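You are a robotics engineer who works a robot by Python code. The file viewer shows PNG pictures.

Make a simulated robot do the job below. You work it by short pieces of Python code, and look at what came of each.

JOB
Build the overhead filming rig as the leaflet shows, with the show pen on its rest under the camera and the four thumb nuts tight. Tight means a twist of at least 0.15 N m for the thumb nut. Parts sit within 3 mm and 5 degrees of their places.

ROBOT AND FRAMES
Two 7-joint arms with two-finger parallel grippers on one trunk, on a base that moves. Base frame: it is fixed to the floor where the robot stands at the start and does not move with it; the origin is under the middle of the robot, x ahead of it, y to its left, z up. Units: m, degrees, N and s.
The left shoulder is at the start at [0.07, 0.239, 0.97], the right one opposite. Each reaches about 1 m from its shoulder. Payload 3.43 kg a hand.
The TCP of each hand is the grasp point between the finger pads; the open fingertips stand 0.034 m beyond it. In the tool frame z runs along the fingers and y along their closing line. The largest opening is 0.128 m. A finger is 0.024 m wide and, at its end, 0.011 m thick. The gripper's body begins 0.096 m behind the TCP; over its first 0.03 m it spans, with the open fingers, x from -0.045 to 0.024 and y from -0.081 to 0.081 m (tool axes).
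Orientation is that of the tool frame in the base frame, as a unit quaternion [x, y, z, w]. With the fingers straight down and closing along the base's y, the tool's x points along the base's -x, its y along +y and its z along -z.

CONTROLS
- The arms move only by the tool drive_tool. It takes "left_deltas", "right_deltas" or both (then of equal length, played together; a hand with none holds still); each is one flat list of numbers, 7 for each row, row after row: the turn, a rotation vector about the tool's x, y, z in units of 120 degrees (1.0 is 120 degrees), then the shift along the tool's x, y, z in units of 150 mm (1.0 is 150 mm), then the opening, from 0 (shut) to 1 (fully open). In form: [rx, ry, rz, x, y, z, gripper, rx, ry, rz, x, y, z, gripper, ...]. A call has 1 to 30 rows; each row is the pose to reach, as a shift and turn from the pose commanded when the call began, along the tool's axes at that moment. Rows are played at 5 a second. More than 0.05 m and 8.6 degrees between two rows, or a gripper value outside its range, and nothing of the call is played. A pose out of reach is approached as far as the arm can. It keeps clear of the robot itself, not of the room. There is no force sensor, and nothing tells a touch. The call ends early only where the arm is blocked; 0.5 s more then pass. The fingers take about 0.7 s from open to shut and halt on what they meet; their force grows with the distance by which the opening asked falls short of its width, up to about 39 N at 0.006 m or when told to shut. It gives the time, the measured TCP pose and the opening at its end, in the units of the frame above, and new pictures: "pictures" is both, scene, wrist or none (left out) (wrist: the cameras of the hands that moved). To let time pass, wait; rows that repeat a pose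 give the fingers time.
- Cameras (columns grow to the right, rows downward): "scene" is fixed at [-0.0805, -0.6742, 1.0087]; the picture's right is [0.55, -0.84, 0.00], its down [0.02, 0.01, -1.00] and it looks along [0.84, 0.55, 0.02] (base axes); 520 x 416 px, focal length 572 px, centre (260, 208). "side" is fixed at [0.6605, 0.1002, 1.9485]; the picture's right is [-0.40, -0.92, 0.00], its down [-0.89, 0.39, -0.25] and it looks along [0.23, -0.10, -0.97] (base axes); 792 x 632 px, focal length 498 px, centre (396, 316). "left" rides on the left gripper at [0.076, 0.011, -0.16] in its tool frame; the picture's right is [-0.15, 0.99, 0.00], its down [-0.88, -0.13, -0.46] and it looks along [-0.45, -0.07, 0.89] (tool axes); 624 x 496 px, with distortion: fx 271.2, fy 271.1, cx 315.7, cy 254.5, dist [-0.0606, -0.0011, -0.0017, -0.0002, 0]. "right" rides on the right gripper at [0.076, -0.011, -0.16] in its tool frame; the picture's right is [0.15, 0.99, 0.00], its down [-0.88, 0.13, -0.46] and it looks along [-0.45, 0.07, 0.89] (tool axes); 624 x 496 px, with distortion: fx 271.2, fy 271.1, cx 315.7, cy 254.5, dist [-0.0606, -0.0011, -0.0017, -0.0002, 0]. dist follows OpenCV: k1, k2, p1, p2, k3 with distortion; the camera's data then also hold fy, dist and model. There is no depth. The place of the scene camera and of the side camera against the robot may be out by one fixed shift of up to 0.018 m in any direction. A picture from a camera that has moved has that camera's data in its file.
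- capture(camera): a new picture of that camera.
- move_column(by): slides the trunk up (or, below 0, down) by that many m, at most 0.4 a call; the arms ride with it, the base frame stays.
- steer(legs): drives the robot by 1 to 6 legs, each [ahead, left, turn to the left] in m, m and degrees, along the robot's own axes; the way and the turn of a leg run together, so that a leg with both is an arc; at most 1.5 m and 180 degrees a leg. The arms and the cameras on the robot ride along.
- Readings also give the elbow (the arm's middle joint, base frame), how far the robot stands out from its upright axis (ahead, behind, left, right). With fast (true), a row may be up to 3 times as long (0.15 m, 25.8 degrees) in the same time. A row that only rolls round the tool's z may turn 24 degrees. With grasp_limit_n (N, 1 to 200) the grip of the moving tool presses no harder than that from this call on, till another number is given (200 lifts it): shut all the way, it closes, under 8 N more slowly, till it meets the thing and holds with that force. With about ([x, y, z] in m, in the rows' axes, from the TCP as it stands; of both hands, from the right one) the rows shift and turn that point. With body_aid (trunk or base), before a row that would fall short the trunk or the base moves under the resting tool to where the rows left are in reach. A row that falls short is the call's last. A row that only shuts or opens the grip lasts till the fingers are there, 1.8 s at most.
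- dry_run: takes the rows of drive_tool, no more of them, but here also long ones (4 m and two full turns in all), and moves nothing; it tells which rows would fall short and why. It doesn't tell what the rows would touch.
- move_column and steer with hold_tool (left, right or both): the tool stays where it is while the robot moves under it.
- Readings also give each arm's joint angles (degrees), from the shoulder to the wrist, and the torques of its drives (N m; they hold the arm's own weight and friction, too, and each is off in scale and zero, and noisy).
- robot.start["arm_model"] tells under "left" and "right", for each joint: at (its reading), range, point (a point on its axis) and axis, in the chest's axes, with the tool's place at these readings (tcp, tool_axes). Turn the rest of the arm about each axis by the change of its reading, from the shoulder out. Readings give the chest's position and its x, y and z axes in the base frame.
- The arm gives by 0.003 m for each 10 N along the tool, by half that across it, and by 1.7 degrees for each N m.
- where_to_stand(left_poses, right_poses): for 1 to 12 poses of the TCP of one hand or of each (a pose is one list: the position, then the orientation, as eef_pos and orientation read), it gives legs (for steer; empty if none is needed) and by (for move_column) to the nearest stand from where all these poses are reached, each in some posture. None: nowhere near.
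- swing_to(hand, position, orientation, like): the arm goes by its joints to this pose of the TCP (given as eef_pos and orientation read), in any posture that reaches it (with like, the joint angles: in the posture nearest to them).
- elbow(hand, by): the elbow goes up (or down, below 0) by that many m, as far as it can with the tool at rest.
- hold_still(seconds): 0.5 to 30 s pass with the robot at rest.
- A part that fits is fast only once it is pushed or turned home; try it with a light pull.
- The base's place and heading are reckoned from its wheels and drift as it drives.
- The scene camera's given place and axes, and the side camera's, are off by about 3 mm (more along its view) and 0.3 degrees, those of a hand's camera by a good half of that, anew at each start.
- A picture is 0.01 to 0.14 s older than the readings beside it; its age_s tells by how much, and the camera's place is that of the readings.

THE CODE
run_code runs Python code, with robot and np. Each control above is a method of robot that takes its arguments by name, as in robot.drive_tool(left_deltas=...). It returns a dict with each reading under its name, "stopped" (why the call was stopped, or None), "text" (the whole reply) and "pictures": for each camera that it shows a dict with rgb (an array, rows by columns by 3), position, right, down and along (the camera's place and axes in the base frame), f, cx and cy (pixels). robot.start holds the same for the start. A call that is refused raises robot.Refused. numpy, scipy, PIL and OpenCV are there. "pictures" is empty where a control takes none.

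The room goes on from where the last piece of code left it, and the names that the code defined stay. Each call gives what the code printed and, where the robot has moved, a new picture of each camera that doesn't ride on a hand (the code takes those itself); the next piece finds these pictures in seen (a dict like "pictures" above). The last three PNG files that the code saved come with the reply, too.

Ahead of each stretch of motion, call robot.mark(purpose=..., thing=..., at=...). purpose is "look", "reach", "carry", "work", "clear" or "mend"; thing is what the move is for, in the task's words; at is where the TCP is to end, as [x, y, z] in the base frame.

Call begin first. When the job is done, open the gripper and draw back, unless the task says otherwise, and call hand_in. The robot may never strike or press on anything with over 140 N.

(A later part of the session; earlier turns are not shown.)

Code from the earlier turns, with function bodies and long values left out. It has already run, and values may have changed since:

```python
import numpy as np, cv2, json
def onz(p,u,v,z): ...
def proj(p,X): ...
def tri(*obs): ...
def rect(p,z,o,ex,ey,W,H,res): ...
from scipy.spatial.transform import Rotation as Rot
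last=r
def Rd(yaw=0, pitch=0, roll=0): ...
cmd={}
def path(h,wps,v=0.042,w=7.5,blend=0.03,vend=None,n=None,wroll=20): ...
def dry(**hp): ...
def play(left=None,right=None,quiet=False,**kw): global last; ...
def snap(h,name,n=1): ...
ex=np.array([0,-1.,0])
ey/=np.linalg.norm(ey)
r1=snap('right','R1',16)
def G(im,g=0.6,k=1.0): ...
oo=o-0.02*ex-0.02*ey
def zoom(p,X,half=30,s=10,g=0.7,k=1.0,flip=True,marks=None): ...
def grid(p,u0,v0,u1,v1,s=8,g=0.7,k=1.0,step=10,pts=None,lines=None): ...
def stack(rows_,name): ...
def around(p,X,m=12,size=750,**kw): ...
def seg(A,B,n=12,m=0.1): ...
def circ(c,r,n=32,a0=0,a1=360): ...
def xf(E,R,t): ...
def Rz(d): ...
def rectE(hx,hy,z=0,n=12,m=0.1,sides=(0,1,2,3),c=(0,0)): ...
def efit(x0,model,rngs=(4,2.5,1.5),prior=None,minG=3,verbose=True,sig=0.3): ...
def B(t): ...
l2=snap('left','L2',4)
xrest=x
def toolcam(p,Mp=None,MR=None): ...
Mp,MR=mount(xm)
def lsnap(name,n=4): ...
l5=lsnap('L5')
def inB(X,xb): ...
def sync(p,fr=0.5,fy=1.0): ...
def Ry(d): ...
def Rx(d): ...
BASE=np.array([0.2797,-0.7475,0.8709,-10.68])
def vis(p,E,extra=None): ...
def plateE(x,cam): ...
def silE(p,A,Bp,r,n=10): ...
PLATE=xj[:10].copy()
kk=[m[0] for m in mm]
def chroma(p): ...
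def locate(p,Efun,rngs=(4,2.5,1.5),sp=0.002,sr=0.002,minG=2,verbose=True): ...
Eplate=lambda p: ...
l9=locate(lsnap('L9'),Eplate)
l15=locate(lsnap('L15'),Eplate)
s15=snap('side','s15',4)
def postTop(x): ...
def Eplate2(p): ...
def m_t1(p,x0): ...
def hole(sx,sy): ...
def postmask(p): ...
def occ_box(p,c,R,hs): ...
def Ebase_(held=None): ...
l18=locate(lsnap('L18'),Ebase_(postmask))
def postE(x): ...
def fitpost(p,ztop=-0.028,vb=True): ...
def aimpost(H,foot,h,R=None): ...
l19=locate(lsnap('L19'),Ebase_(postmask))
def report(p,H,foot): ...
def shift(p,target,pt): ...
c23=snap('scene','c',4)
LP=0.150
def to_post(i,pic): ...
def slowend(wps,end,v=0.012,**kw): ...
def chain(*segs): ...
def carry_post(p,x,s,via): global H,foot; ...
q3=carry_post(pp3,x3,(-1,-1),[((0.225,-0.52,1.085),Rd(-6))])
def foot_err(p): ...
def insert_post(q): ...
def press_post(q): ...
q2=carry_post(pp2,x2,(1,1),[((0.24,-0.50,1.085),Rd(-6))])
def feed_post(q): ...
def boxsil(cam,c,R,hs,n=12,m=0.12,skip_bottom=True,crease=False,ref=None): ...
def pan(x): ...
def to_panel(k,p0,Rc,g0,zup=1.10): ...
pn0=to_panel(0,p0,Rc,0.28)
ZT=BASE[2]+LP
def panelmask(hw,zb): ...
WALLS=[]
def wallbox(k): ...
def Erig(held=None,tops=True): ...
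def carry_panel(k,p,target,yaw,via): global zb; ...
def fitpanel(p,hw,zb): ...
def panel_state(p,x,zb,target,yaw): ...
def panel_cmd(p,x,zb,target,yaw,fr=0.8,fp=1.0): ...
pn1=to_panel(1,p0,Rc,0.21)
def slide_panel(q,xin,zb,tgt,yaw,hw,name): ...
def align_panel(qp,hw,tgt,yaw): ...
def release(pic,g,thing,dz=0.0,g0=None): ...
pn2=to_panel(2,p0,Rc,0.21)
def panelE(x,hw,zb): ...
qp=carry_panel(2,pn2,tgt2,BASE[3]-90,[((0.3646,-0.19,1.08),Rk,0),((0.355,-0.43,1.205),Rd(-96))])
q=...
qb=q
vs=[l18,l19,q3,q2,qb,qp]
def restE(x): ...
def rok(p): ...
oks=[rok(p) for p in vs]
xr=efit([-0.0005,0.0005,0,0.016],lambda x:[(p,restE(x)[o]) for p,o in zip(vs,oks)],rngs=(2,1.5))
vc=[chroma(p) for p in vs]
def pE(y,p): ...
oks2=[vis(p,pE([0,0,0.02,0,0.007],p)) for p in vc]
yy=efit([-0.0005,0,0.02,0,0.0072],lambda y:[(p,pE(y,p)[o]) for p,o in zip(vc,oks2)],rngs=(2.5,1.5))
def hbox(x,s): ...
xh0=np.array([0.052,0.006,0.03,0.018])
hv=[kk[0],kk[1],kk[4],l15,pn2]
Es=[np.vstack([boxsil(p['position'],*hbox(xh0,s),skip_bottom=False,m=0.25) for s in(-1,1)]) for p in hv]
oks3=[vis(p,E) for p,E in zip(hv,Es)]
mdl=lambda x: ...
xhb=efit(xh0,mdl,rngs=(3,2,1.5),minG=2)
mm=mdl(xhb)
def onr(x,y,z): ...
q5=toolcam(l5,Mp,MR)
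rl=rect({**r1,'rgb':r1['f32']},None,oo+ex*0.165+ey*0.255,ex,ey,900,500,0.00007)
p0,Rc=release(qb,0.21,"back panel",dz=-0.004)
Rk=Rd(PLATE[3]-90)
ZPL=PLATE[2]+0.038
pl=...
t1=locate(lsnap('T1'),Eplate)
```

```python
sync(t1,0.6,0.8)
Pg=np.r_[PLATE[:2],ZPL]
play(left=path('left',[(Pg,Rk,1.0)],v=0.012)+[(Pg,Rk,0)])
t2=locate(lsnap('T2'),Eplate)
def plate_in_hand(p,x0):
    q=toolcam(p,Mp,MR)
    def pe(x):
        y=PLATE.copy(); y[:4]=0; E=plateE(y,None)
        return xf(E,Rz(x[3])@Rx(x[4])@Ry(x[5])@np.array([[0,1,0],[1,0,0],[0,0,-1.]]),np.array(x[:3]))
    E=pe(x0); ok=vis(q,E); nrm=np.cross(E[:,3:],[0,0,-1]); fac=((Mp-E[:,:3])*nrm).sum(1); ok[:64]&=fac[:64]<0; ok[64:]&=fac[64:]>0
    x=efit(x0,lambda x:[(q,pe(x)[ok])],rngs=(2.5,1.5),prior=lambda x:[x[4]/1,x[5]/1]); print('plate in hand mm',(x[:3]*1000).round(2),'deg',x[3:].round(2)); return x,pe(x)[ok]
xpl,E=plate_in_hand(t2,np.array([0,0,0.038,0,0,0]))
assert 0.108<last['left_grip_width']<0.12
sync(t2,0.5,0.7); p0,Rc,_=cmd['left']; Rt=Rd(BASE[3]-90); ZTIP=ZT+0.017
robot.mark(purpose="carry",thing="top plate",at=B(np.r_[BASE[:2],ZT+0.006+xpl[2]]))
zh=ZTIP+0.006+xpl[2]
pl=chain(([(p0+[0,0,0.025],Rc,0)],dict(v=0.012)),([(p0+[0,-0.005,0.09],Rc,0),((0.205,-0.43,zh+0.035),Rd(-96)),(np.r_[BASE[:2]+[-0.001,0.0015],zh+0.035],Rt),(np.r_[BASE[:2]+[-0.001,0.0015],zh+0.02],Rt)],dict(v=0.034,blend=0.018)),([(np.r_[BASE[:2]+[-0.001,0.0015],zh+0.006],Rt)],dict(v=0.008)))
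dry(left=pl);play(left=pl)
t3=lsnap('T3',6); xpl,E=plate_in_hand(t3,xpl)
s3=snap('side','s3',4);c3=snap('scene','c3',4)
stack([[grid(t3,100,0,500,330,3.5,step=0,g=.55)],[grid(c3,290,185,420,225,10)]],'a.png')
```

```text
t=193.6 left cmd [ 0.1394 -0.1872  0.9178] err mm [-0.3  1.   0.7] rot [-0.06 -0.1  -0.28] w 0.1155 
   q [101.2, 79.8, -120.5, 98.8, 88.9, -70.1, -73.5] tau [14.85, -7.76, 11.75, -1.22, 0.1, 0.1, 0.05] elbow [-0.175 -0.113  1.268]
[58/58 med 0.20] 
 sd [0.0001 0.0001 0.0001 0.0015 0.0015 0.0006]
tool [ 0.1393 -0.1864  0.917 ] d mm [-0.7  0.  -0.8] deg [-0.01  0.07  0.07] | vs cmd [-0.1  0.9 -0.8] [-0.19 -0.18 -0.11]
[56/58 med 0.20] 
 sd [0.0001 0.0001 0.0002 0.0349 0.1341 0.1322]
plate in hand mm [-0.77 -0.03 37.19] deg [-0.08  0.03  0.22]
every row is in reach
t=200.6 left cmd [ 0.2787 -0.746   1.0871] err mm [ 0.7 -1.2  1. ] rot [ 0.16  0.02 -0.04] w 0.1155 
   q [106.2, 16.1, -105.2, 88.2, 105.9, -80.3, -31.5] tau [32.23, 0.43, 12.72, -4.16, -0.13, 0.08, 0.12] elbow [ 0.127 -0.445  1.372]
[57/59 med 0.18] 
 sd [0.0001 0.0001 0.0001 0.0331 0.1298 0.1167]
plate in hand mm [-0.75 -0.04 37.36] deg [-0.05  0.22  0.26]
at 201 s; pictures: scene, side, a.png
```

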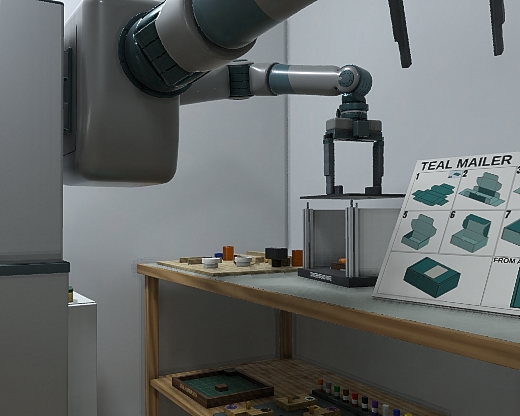

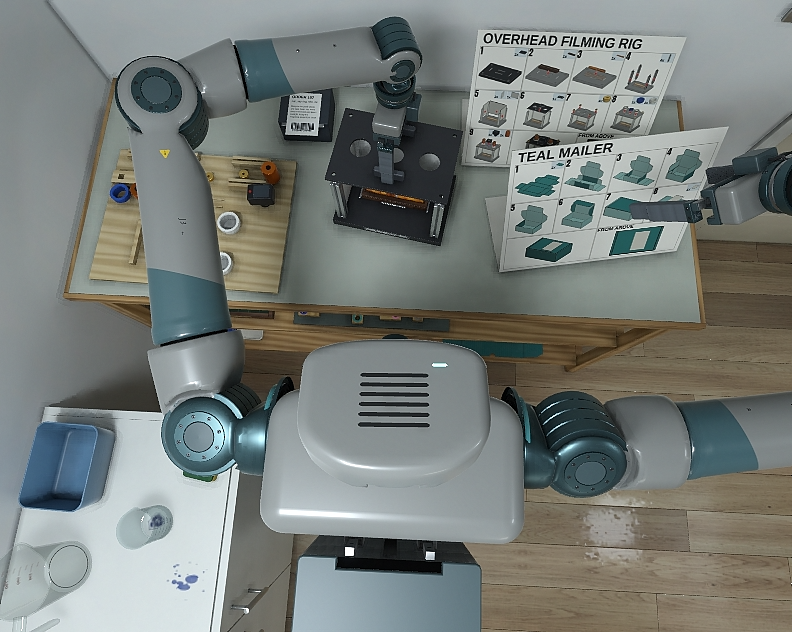

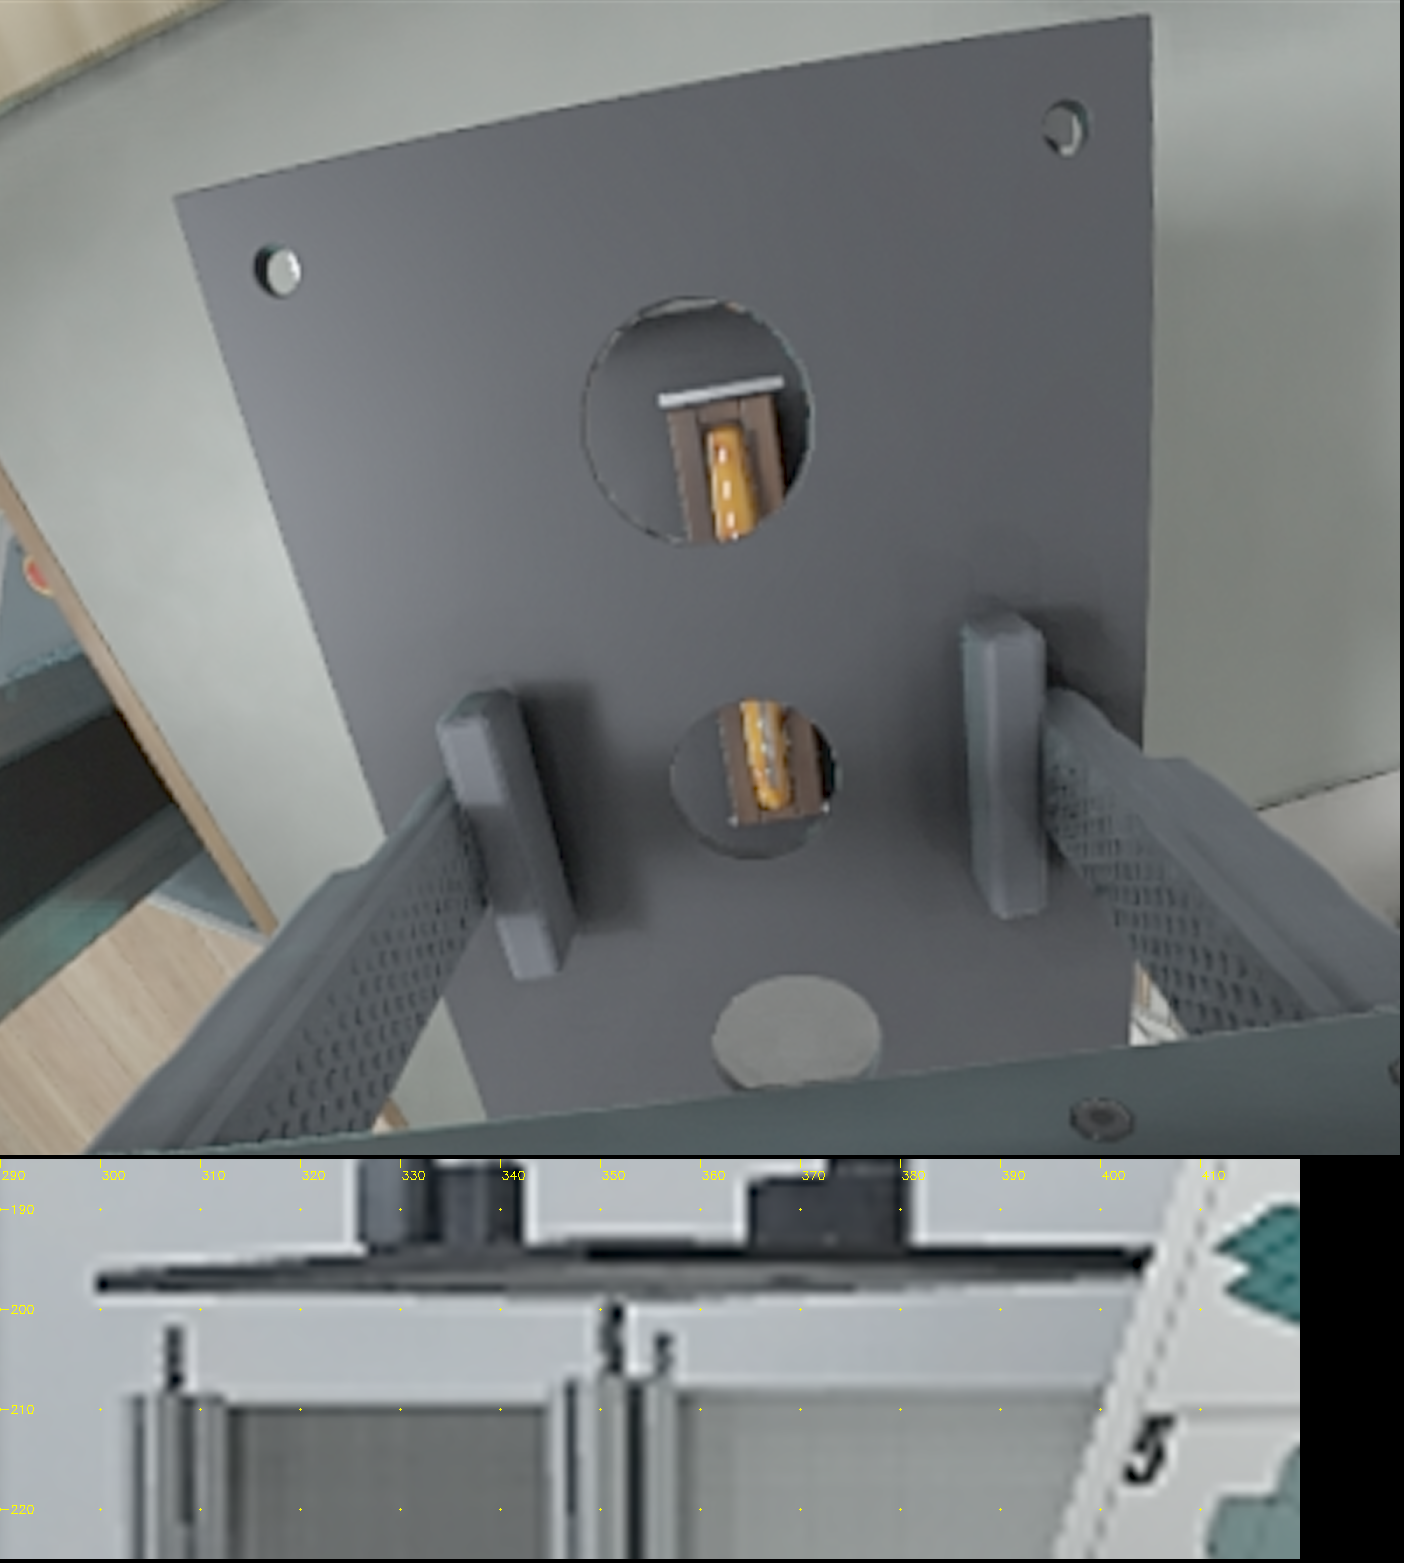

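```python
def ribE(x): return xf(np.vstack([seg((-.02,x[1]-x[3],0),(.02,x[1]-x[3],0),10),seg((-.02,x[1]+x[3],0),(.02,x[1]+x[3],0),10),seg((x[0]-x[2],x[1]-.001,0),(x[0]-x[2],x[1]+.001,0),3),seg((x[0]+x[2],x[1]-.001,0),(x[0]+x[2],x[1]+.001,0),3)]),Rz(BASE[3]),BASE[:3]+[0,0,0.003])
xrib=efit([0,0.081,0.022,0.002],lambda x:[(qp,ribE(x)),(qb,ribE(x))],rngs=(1.5,1.2));print('rib',xrib)
def restE2(x): return xf(np.vstack([seg((-x[3],.074,0),(-x[3],.04,0),10,0),seg((x[3],.074,0),(x[3],.055,0),6,0),seg((-x[3],-.04,0),(-x[3],-.074,0),10,0),seg((x[3],-.055,0),(x[3],-.074,0),6,0),seg((-.015,-.078+x[1],0),(.015,-.078+x[1],0),8,0)]),Rz(BASE[3]+x[2]),BASE[:3]+Rz(BASE[3])@[x[0],0,0.016])
ok_=vis(qp,restE2([-0.0013,-0.0006,0.06,0.018]))
xr2=efit([-0.0013,-0.0006,0.06,0.018],lambda x:[(qp,restE2(x)[ok_]),(qb,restE2(x)[vis(qb,restE2([-0.0013,-0.0006,0.06,0.018]))])],rngs=(1.5,1.2),prior=lambda x:[(x[1]+0.0006)/0.0002,(x[2]-0.06)/0.05]);print('rest',xr2)
Ethru=lambda p:np.vstack([ribE(xrib),restE2(xr2)])
def plate_state(p,xpl):
    P_,R_=p['tool']; Rp=R_@Rz(xpl[3])@Rx(xpl[4])@Ry(xpl[5]); c=P_+R_@xpl[:3]
    e=c-np.r_[BASE[:2],ZT+0.006]; rv=Rot.from_matrix(Rp@Rd(BASE[3]-90).T).as_rotvec()
    print('plate-seat mm (rig axes)',(Rz(-BASE[3])@e*1000).round(2),'turn',np.degrees(rv).round(2)); return e,rv
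def studs(p,name):
    Es=[np.vstack([circ(hole(sx,1)+[0,0,LP+0.017],0.003,16),postTop([*hole(sx,1)[:2],ZT,BASE[3]])])[:,:3] for sx in(-1,1)]
    stack([[grid(p,166,62,196,92,20,g=.6,step=0,pts=Es[0]),grid(p,388,22,418,52,20,g=.6,step=0,pts=Es[1])],[grid(p,166,62,196,92,20,g=.6,step=0),grid(p,388,22,418,52,20,g=.6,step=0)],[grid(p,260,80,345,160,7,g=.6,step=0,pts=p['E'][:,:3]),grid(p,285,195,345,250,10,g=.6,step=0,pts=p['E'][:,:3])]],name)
t3=locate(t3,Ethru,rngs=(3,2,1.2),sp=0.0012,sr=0.0015); e,rv=plate_state(t3,xpl); studs(t3,'a.png')
```

```text
[26/26 med 0.20] [26/26 med 0.15] 
 sd [0.0001 0.0001 0.0001 0.0001]
rib [-0.0008  0.0817  0.0219  0.0016]
[31/31 med 0.30] [26/27 med 0.17] 
 sd [0.0001 0.0002 0.0406 0.0001]
rest [-0.0019 -0.0007  0.0645  0.0175]
[65/66 med 0.30] 
 sd [0.0003 0.0003 0.0005 0.0014 0.0014 0.0011]
tool [ 0.28   -0.7466  1.0898] d mm [ 0.5 -0.6  2.4] deg [-0.03  0.01  0.07] | vs cmd [ 1.3 -0.6  2.7] [ 0.11 -0.    0.22]
plate-seat mm (rig axes) [ 0.1   0.27 25.52] turn [0.41 0.17 0.26]
at 201 s; pictures: a.png
```

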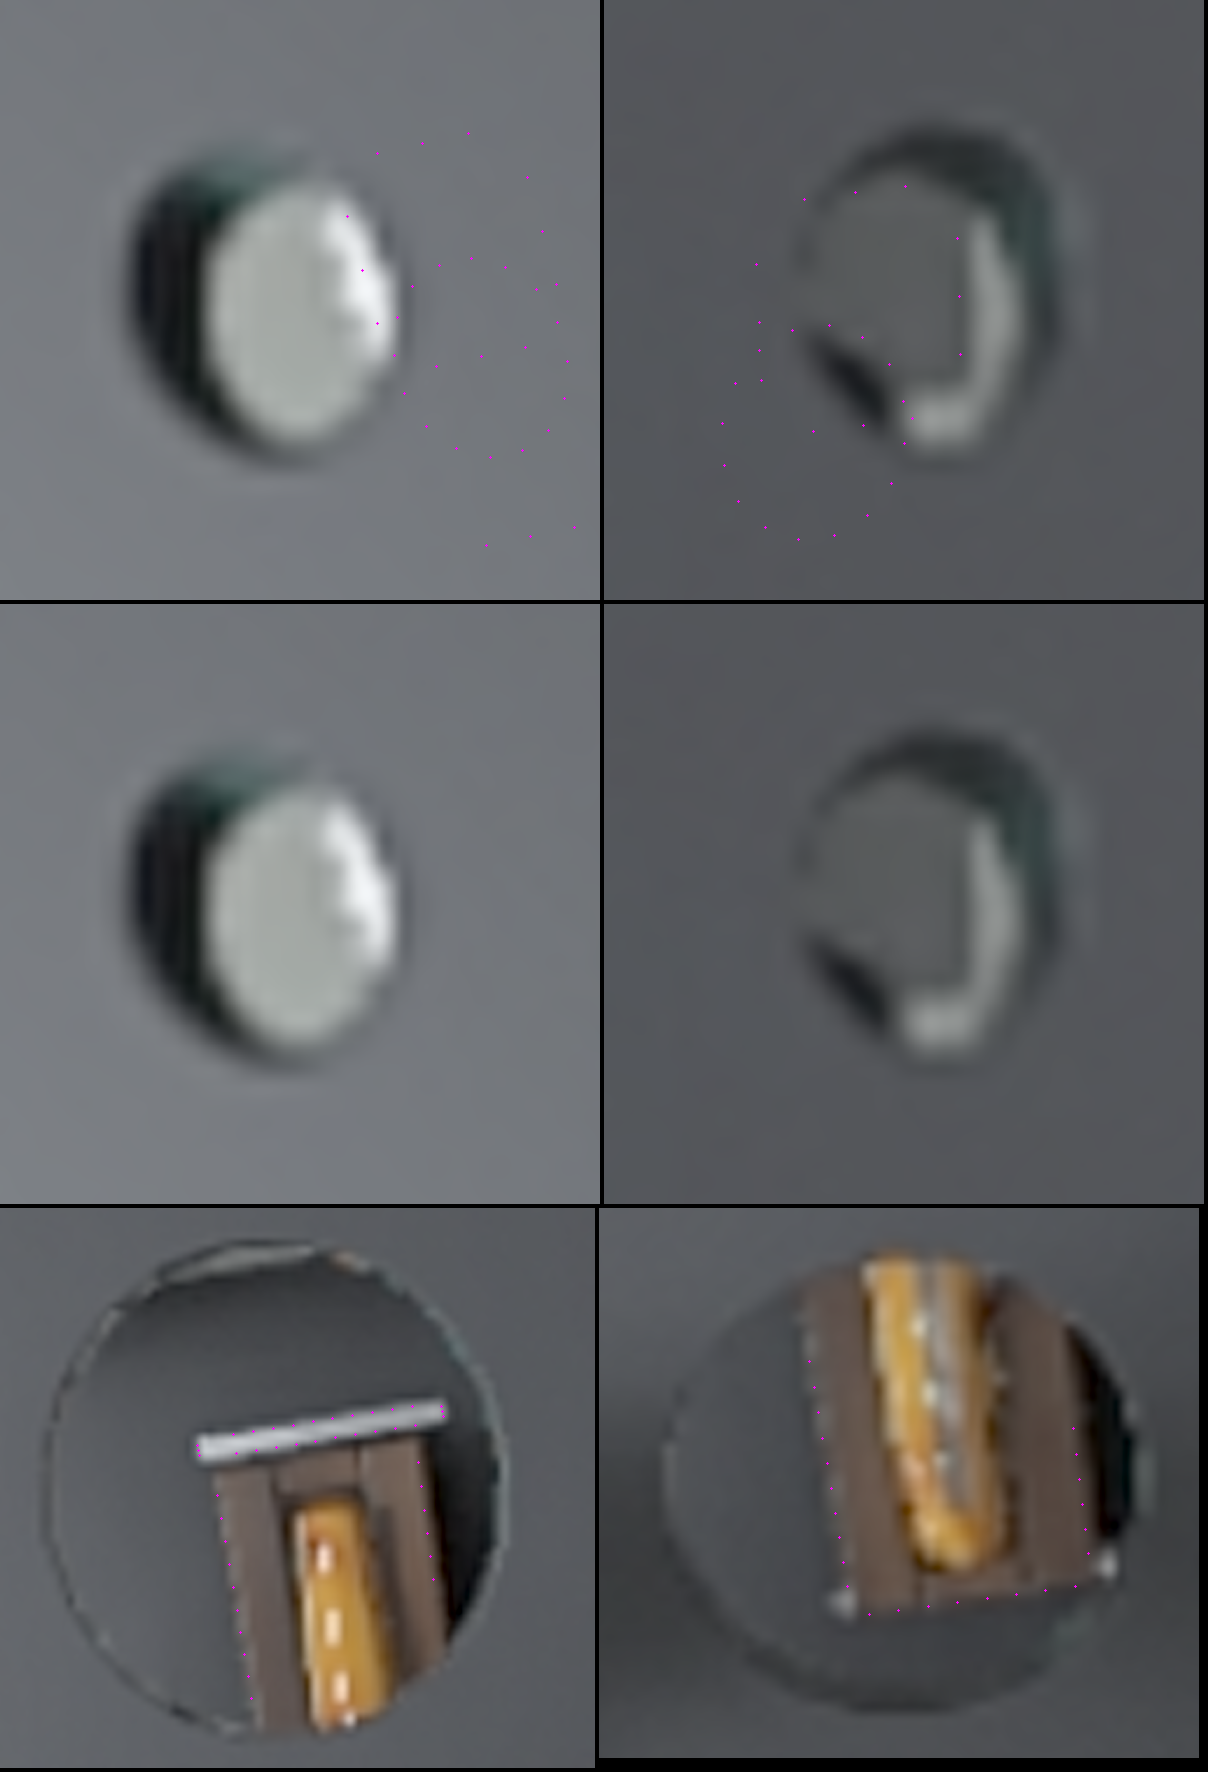

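```python
def plate_cmd(p,xpl,fr=0.8,fp=1.0):
    e,rv=plate_state(p,xpl); dR=Rot.from_rotvec(-fr*rv).as_matrix(); arm=p['tool'][1]@xpl[:3]
    return cmd['left'][0]-e*[fp,fp,1]-(dR@arm-arm), dR@cmd['left'][1]
Pt,Rt=plate_cmd(t3,xpl)
play(left=[(Pt+[0,0,h],Rt,0) for h in(0.024,0.021,0.019)])
t4=locate(lsnap('T4',6),Ethru,rngs=(3,2,1.2),sp=0.0012,sr=0.0015); e,rv=plate_state(t4,xpl); studs(t4,'a.png')
c3=snap('scene','c3',4);stack([[grid(c3,290,185,420,225,10)]],'b.png')
```

```text
plate-seat mm (rig axes) [ 0.1   0.27 25.52] turn [0.41 0.17 0.26]
t=201.8 left cmd [ 0.2785 -0.746   1.0806] err mm [ 0.8 -0.2  1.4] rot [ 0.1   0.02 -0.03] w 0.1155 
   q [105.6, 16.3, -105.1, 88.5, 105.4, -79.7, -31.8] tau [32.54, -0.75, 11.99, -3.72, -0.25, 0.24, 0.12] elbow [ 0.125 -0.443  1.37 ]
[64/66 med 0.30] 
 sd [0.0003 0.0003 0.0005 0.0014 0.0015 0.0011]
tool [ 0.2801 -0.7461  1.0842] d mm [ 0.5 -0.5  2.7] deg [-0.04  0.01  0.02] | vs cmd [ 1.6 -0.1  3.7] [-0.01  0.14  0.03]
plate-seat mm (rig axes) [ 0.1   0.49 19.99] turn [-0.03  0.17 -0.13]
at 202 s; pictures: scene, side, a.png, b.png
```

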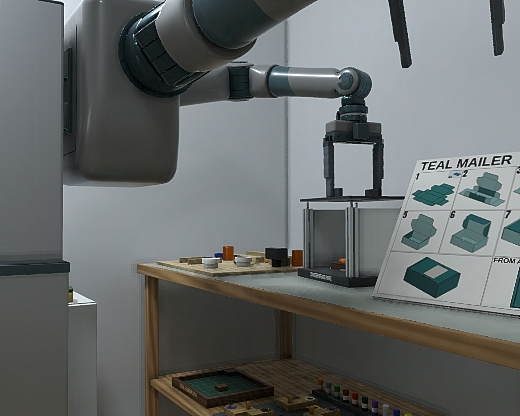

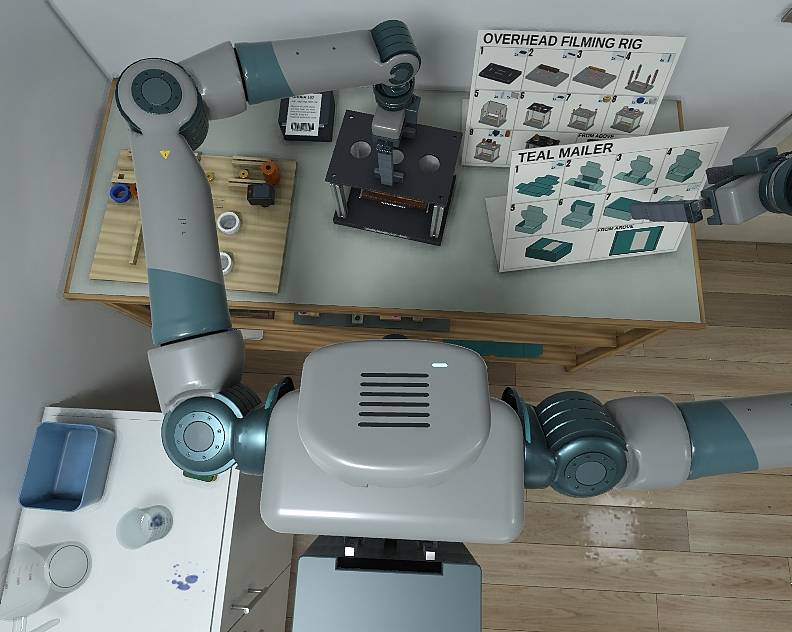

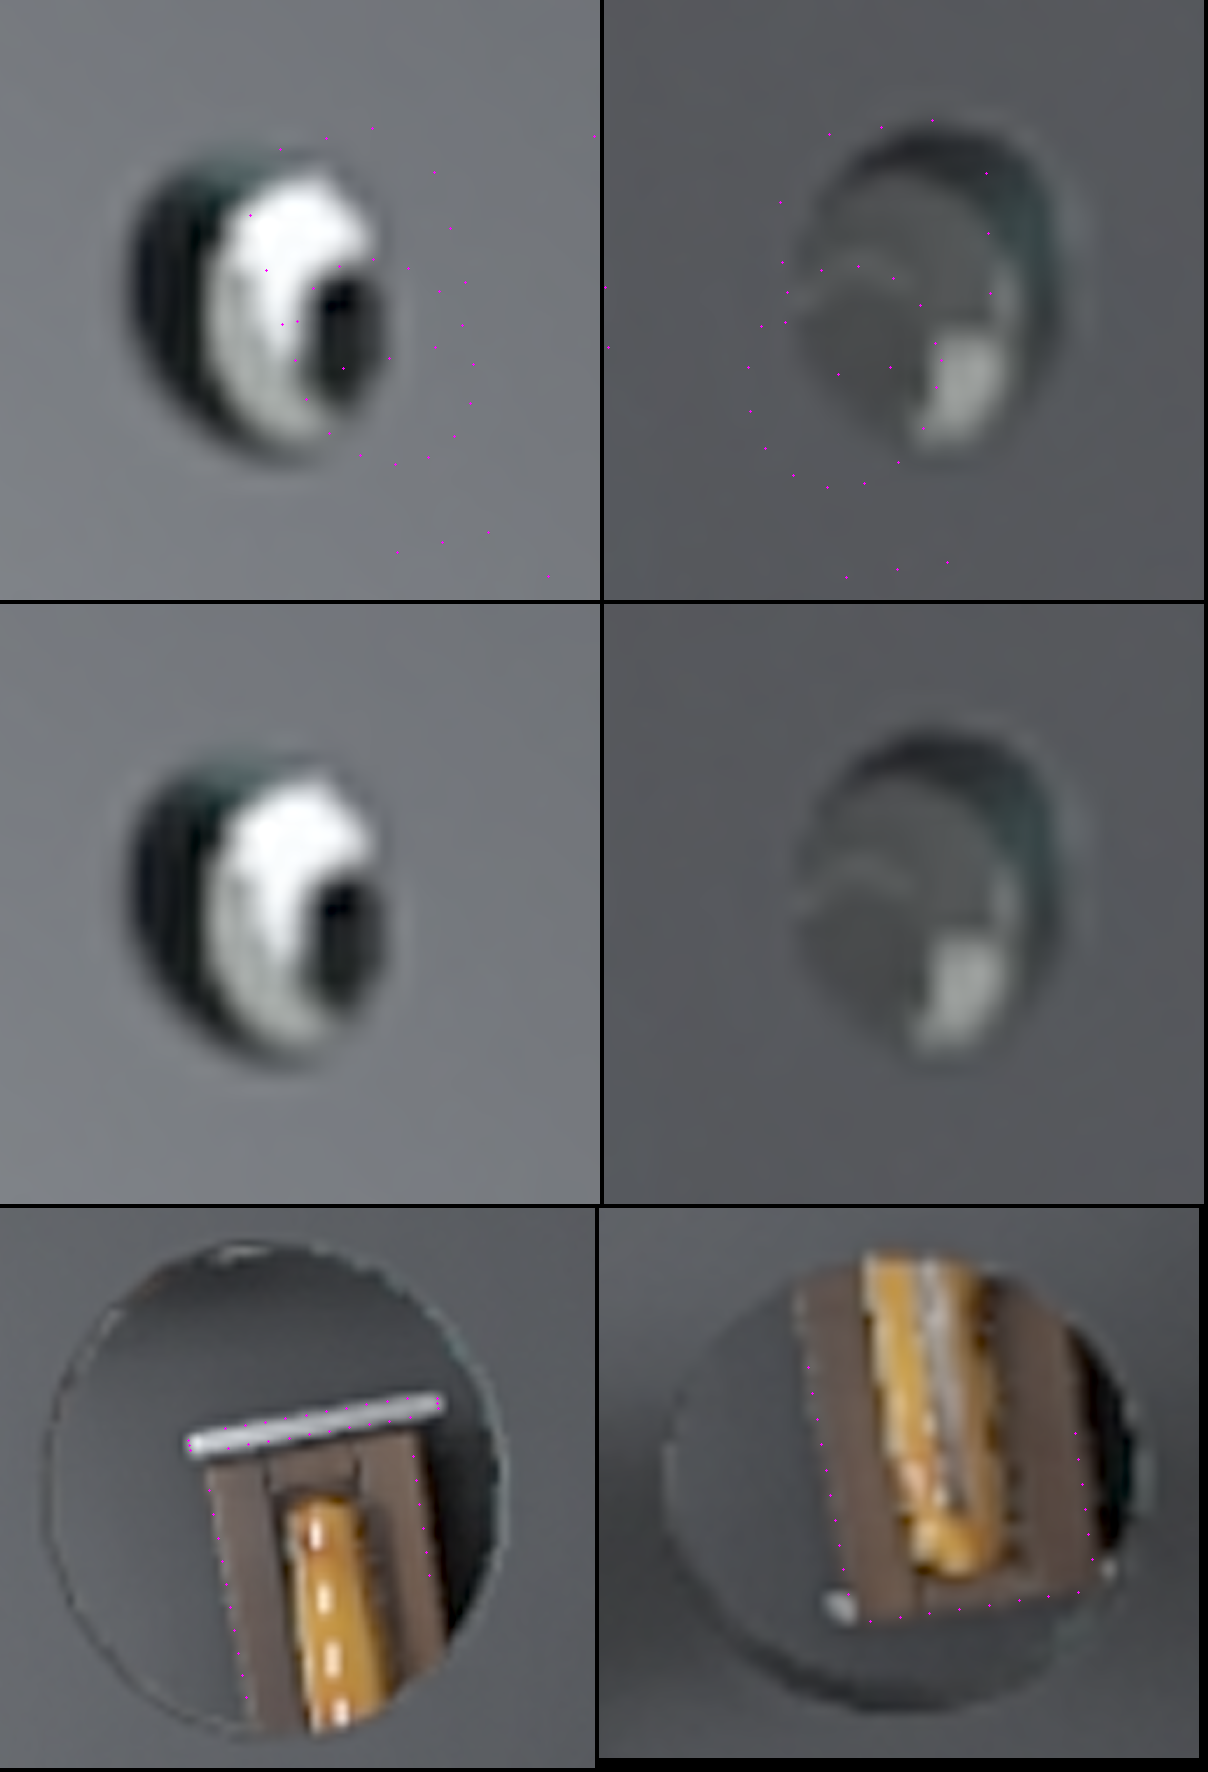

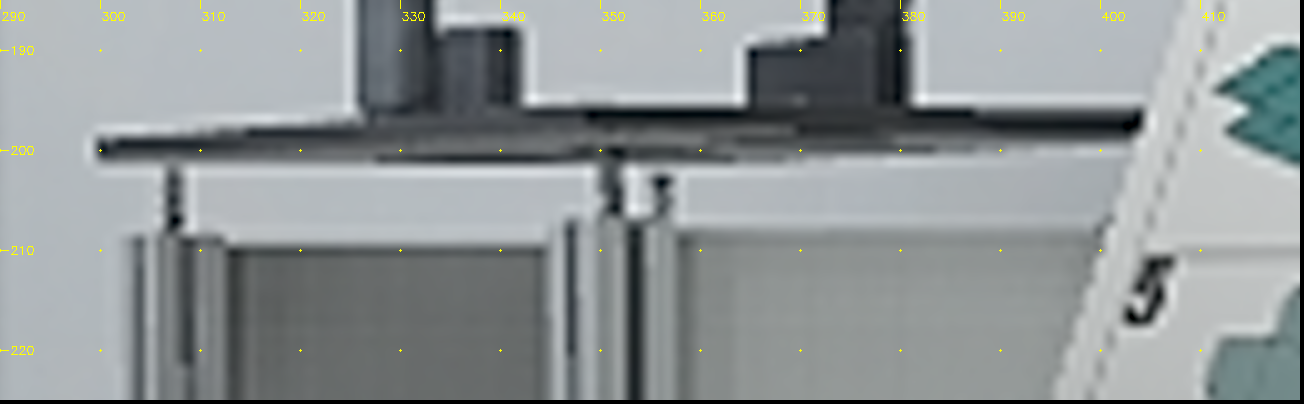

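```python
Pt,Rt=plate_cmd(t4,xpl,fr=0.5,fp=0.8)
play(left=[(Pt+[0,0,h],Rt,0) for h in(0.0185,0.017,0.0155,0.0135,0.0115,0.0095)])
t5=locate(lsnap('T5',4),Ethru,rngs=(3,2,1.2),sp=0.0012,sr=0.0015); e,rv=plate_state(t5,xpl); x5,_=plate_in_hand(t5,xpl)
if e[2]<0.0125 and abs(x5[2]-xpl[2])<0.001:
    Pt=cmd['left'][0]-e*[0.5,0.5,1]
    play(left=[(Pt+[0,0,h],Rt,0) for h in(0.007,0.004,0.001,-0.002,-0.005)])
    t5=locate(lsnap('T6',4),Ethru,rngs=(3,2,1.2),sp=0.0012,sr=0.0015); e,rv=plate_state(t5,xpl); x5,_=plate_in_hand(t5,xpl)
studs(t5,'a.png')
c3=snap('scene','c3',4);stack([[grid(c3,290,185,420,225,10)]],'b.png')
```

```text
plate-seat mm (rig axes) [ 0.1   0.49 19.99] turn [-0.03  0.17 -0.13]
t=203.3 left cmd [ 0.2783 -0.7464  1.0701] err mm [1.1 0.6 1.1] rot [-0.01  0.18 -0.1 ] w 0.1155 
   q [105.1, 16.2, -106.2, 88.8, 104.9, -78.3, -31.5] tau [32.02, -0.87, 12.34, -3.66, -0.23, 0.24, 0.1] elbow [ 0.124 -0.443  1.366]
[64/66 med 0.31] 
 sd [0.0003 0.0003 0.0005 0.0014 0.0015 0.0011]
tool [ 0.2799 -0.7462  1.0736] d mm [ 0.6 -0.2  2. ] deg [-0.03  0.    0.04] | vs cmd [1.6 0.3 3.5] [-0.04  0.26 -0.13]
plate-seat mm (rig axes) [-0.11  0.38  9.35] turn [-0.05  0.21 -0.23]
[55/59 med 0.17] 
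 sd [0.0001 0.0001 0.0001 0.0348 0.1312 0.1189]
plate in hand mm [-0.76 -0.04 37.38] deg [-0.06  0.23  0.28]
t=204.6 left cmd [ 0.2783 -0.7466  1.0557] err mm [ 0.4 -0.7  8.2] rot [ 0.1  -0.05  0.  ] w 0.1155 
   q [104.3, 16.0, -106.4, 88.7, 104.0, -77.9, -31.4] tau [23.62, -1.82, 6.47, -2.9, -0.62, 0.54, 0.22] elbow [ 0.128 -0.445  1.361]
[64/66 med 0.30] 
 sd [0.0003 0.0003 0.0005 0.0015 0.0015 0.001 ]
tool [ 0.2793 -0.7469  1.0654] d mm [ 0.3 -0.2  1.6] deg [-0.03  0.    0.09] | vs cmd [ 1.  -0.3  9.6] [-0.02 -0.01 -0.11]
plate-seat mm (rig axes) [-0.36 -0.44  1.1 ] turn [-0.03 -0.07 -0.2 ]
[55/59 med 0.12] 
 sd [0.0001 0.0001 0.0001 0.035  0.1296 0.1212]
plate in hand mm [-0.88 -0.05 37.38] deg [-0.06  0.24  0.48]
at 205 s; pictures: scene, side, a.png, b.png
```

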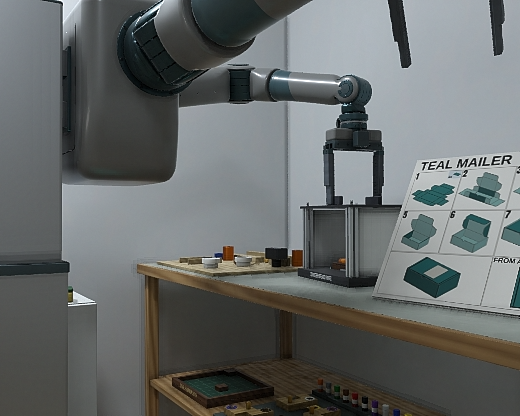

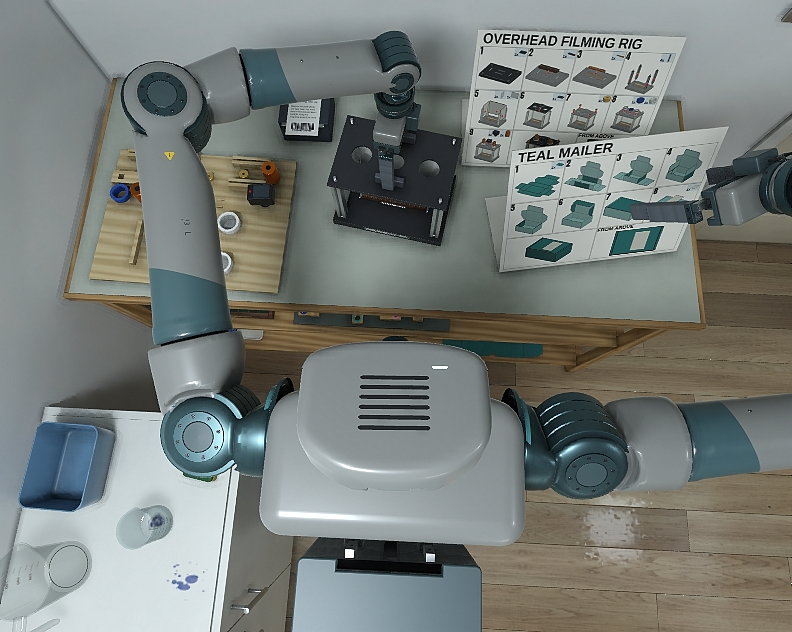

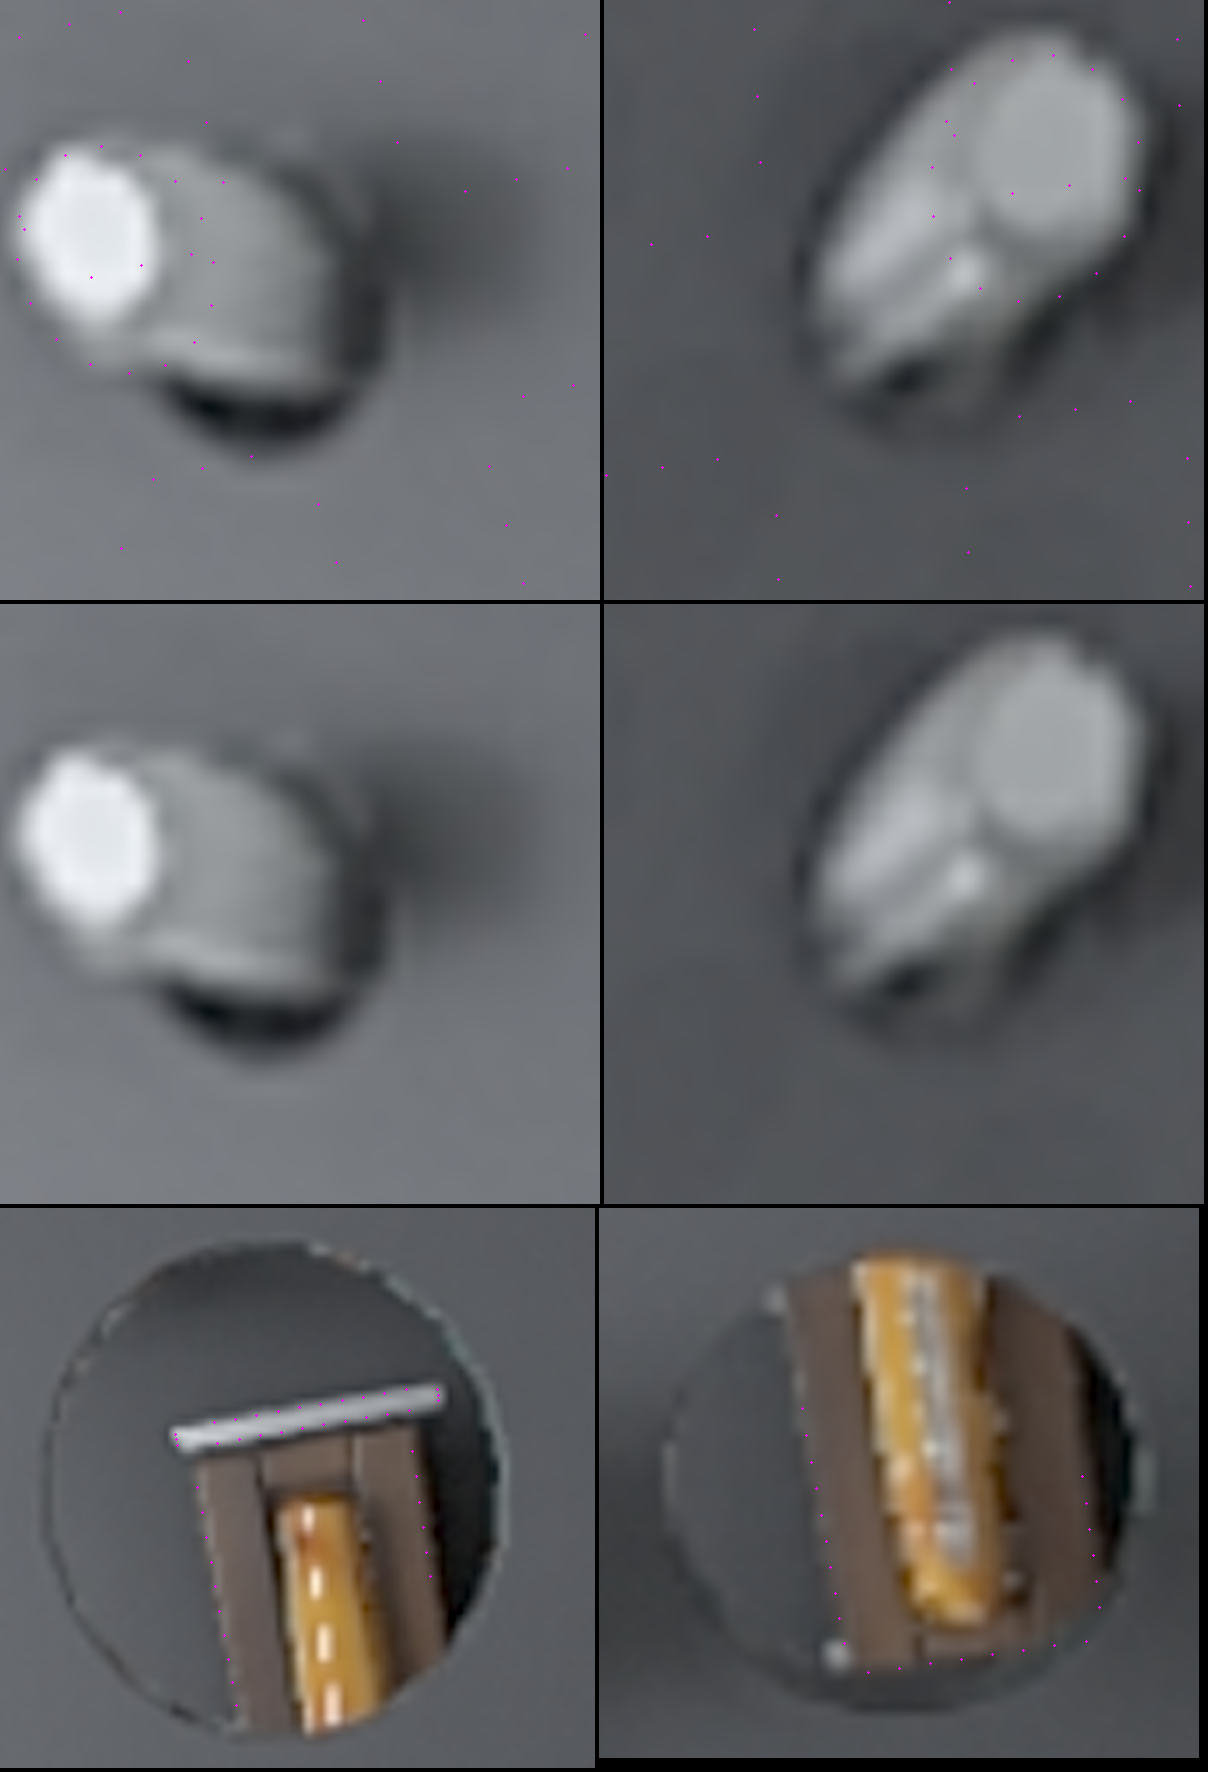

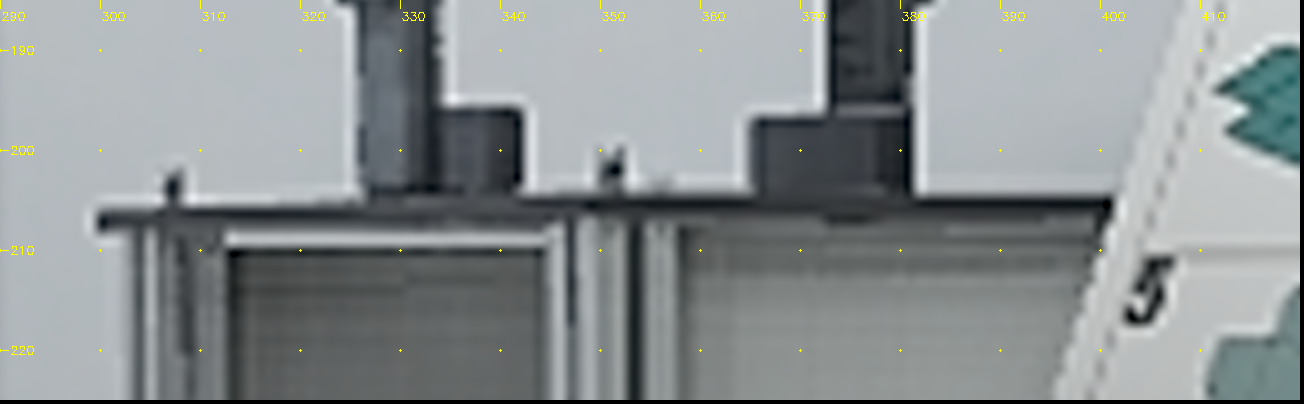

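```python
TOP=PLATE.copy(); TOP[:4]=[BASE[0]-0.0003,BASE[1]-0.0003,ZT+0.006,BASE[3]-0.15]
def nutE(x,p,r=None,h=None):
    c=np.array([x[0],x[1],x[2]]); E=circ(c,x[3],28); return E
def nutfit(x0,ps,prior=None,rngs=(3,2,1.2)):
    oks=[]
    for p in ps:
        E=nutE(x0,p); nrm=np.cross(E[:,3:],[0,0,1]); oks.append(vis(p,E)&(((p['position']-E[:,:3])*nrm).sum(1)<0.01))
    mdl=lambda x:[(p,nutE(x,p)[o]) for p,o in zip(ps,oks) if o.sum()>1]
    x=efit(x0,mdl,rngs=rngs,prior=prior); return x,mdl(x)
a=tri((pn0,319,86),(pn1,257.5,97),(l15,293.3,193.7),(kk[4],387,175.3));print(a)
b=tri((pn0,343.7,174),(pn1,288.7,183),(q2,561,64.5));print(b)
NA,ma=nutfit([*a[0],0.011],[pn0,pn1,l15,kk[4]]);print(NA)
NB,mb=nutfit([*b[0],0.011],[pn0,pn1,q2]);print(NB)
stack([[zoom(p,NA[:3],22,9,flip=False,marks=nutE(NA,p)[:,:3]) for p in(pn0,pn1,l15,l9)],[zoom(p,NB[:3],22,9,flip=False,marks=nutE(NB,p)[:,:3]) for p in(pn0,pn1,q2)]+[zoom(l2,NA[:3],22,9,flip=False)]],'a.png')
print('C',tri((kk[4],158,70),(l15,361.5,40),(kk[1],521,101.5)))
s5=snap('side','s5',4);r5=snap('right','r5',4)
stack([[grid(s5,80,140,300,300,5,step=0)],[grid(r5,520,190,624,300,5,step=0),grid(c3,190,240,310,275,6,step=0)]],'b.png')
```

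```text
(array([ 0.3164, -0.2953,  0.8694]), [0.0002, 0.0003, 0.001, 0.0007])
(array([ 0.3273, -0.3777,  0.8702]), [0.0004, 0.0001, 0.0004])
[21/23 med 0.18] [17/17 med 0.12] [14/15 med 0.55] [14/16 med 0.31] 
 sd [0.0001 0.0001 0.0003 0.0001]
[ 0.3165 -0.2953  0.8713  0.0108]
[17/17 med 0.14] [17/17 med 0.17] [11/14 med 0.59] 
 sd [0.0001 0.0001 0.0003 0.0001]
[ 0.3268 -0.378   0.8707  0.011 ]
C (array([ 0.1537, -0.1831,  0.8713]), [0.0027, 0.0028, 0.0003])
at 205 s; pictures: a.png, b.png
```

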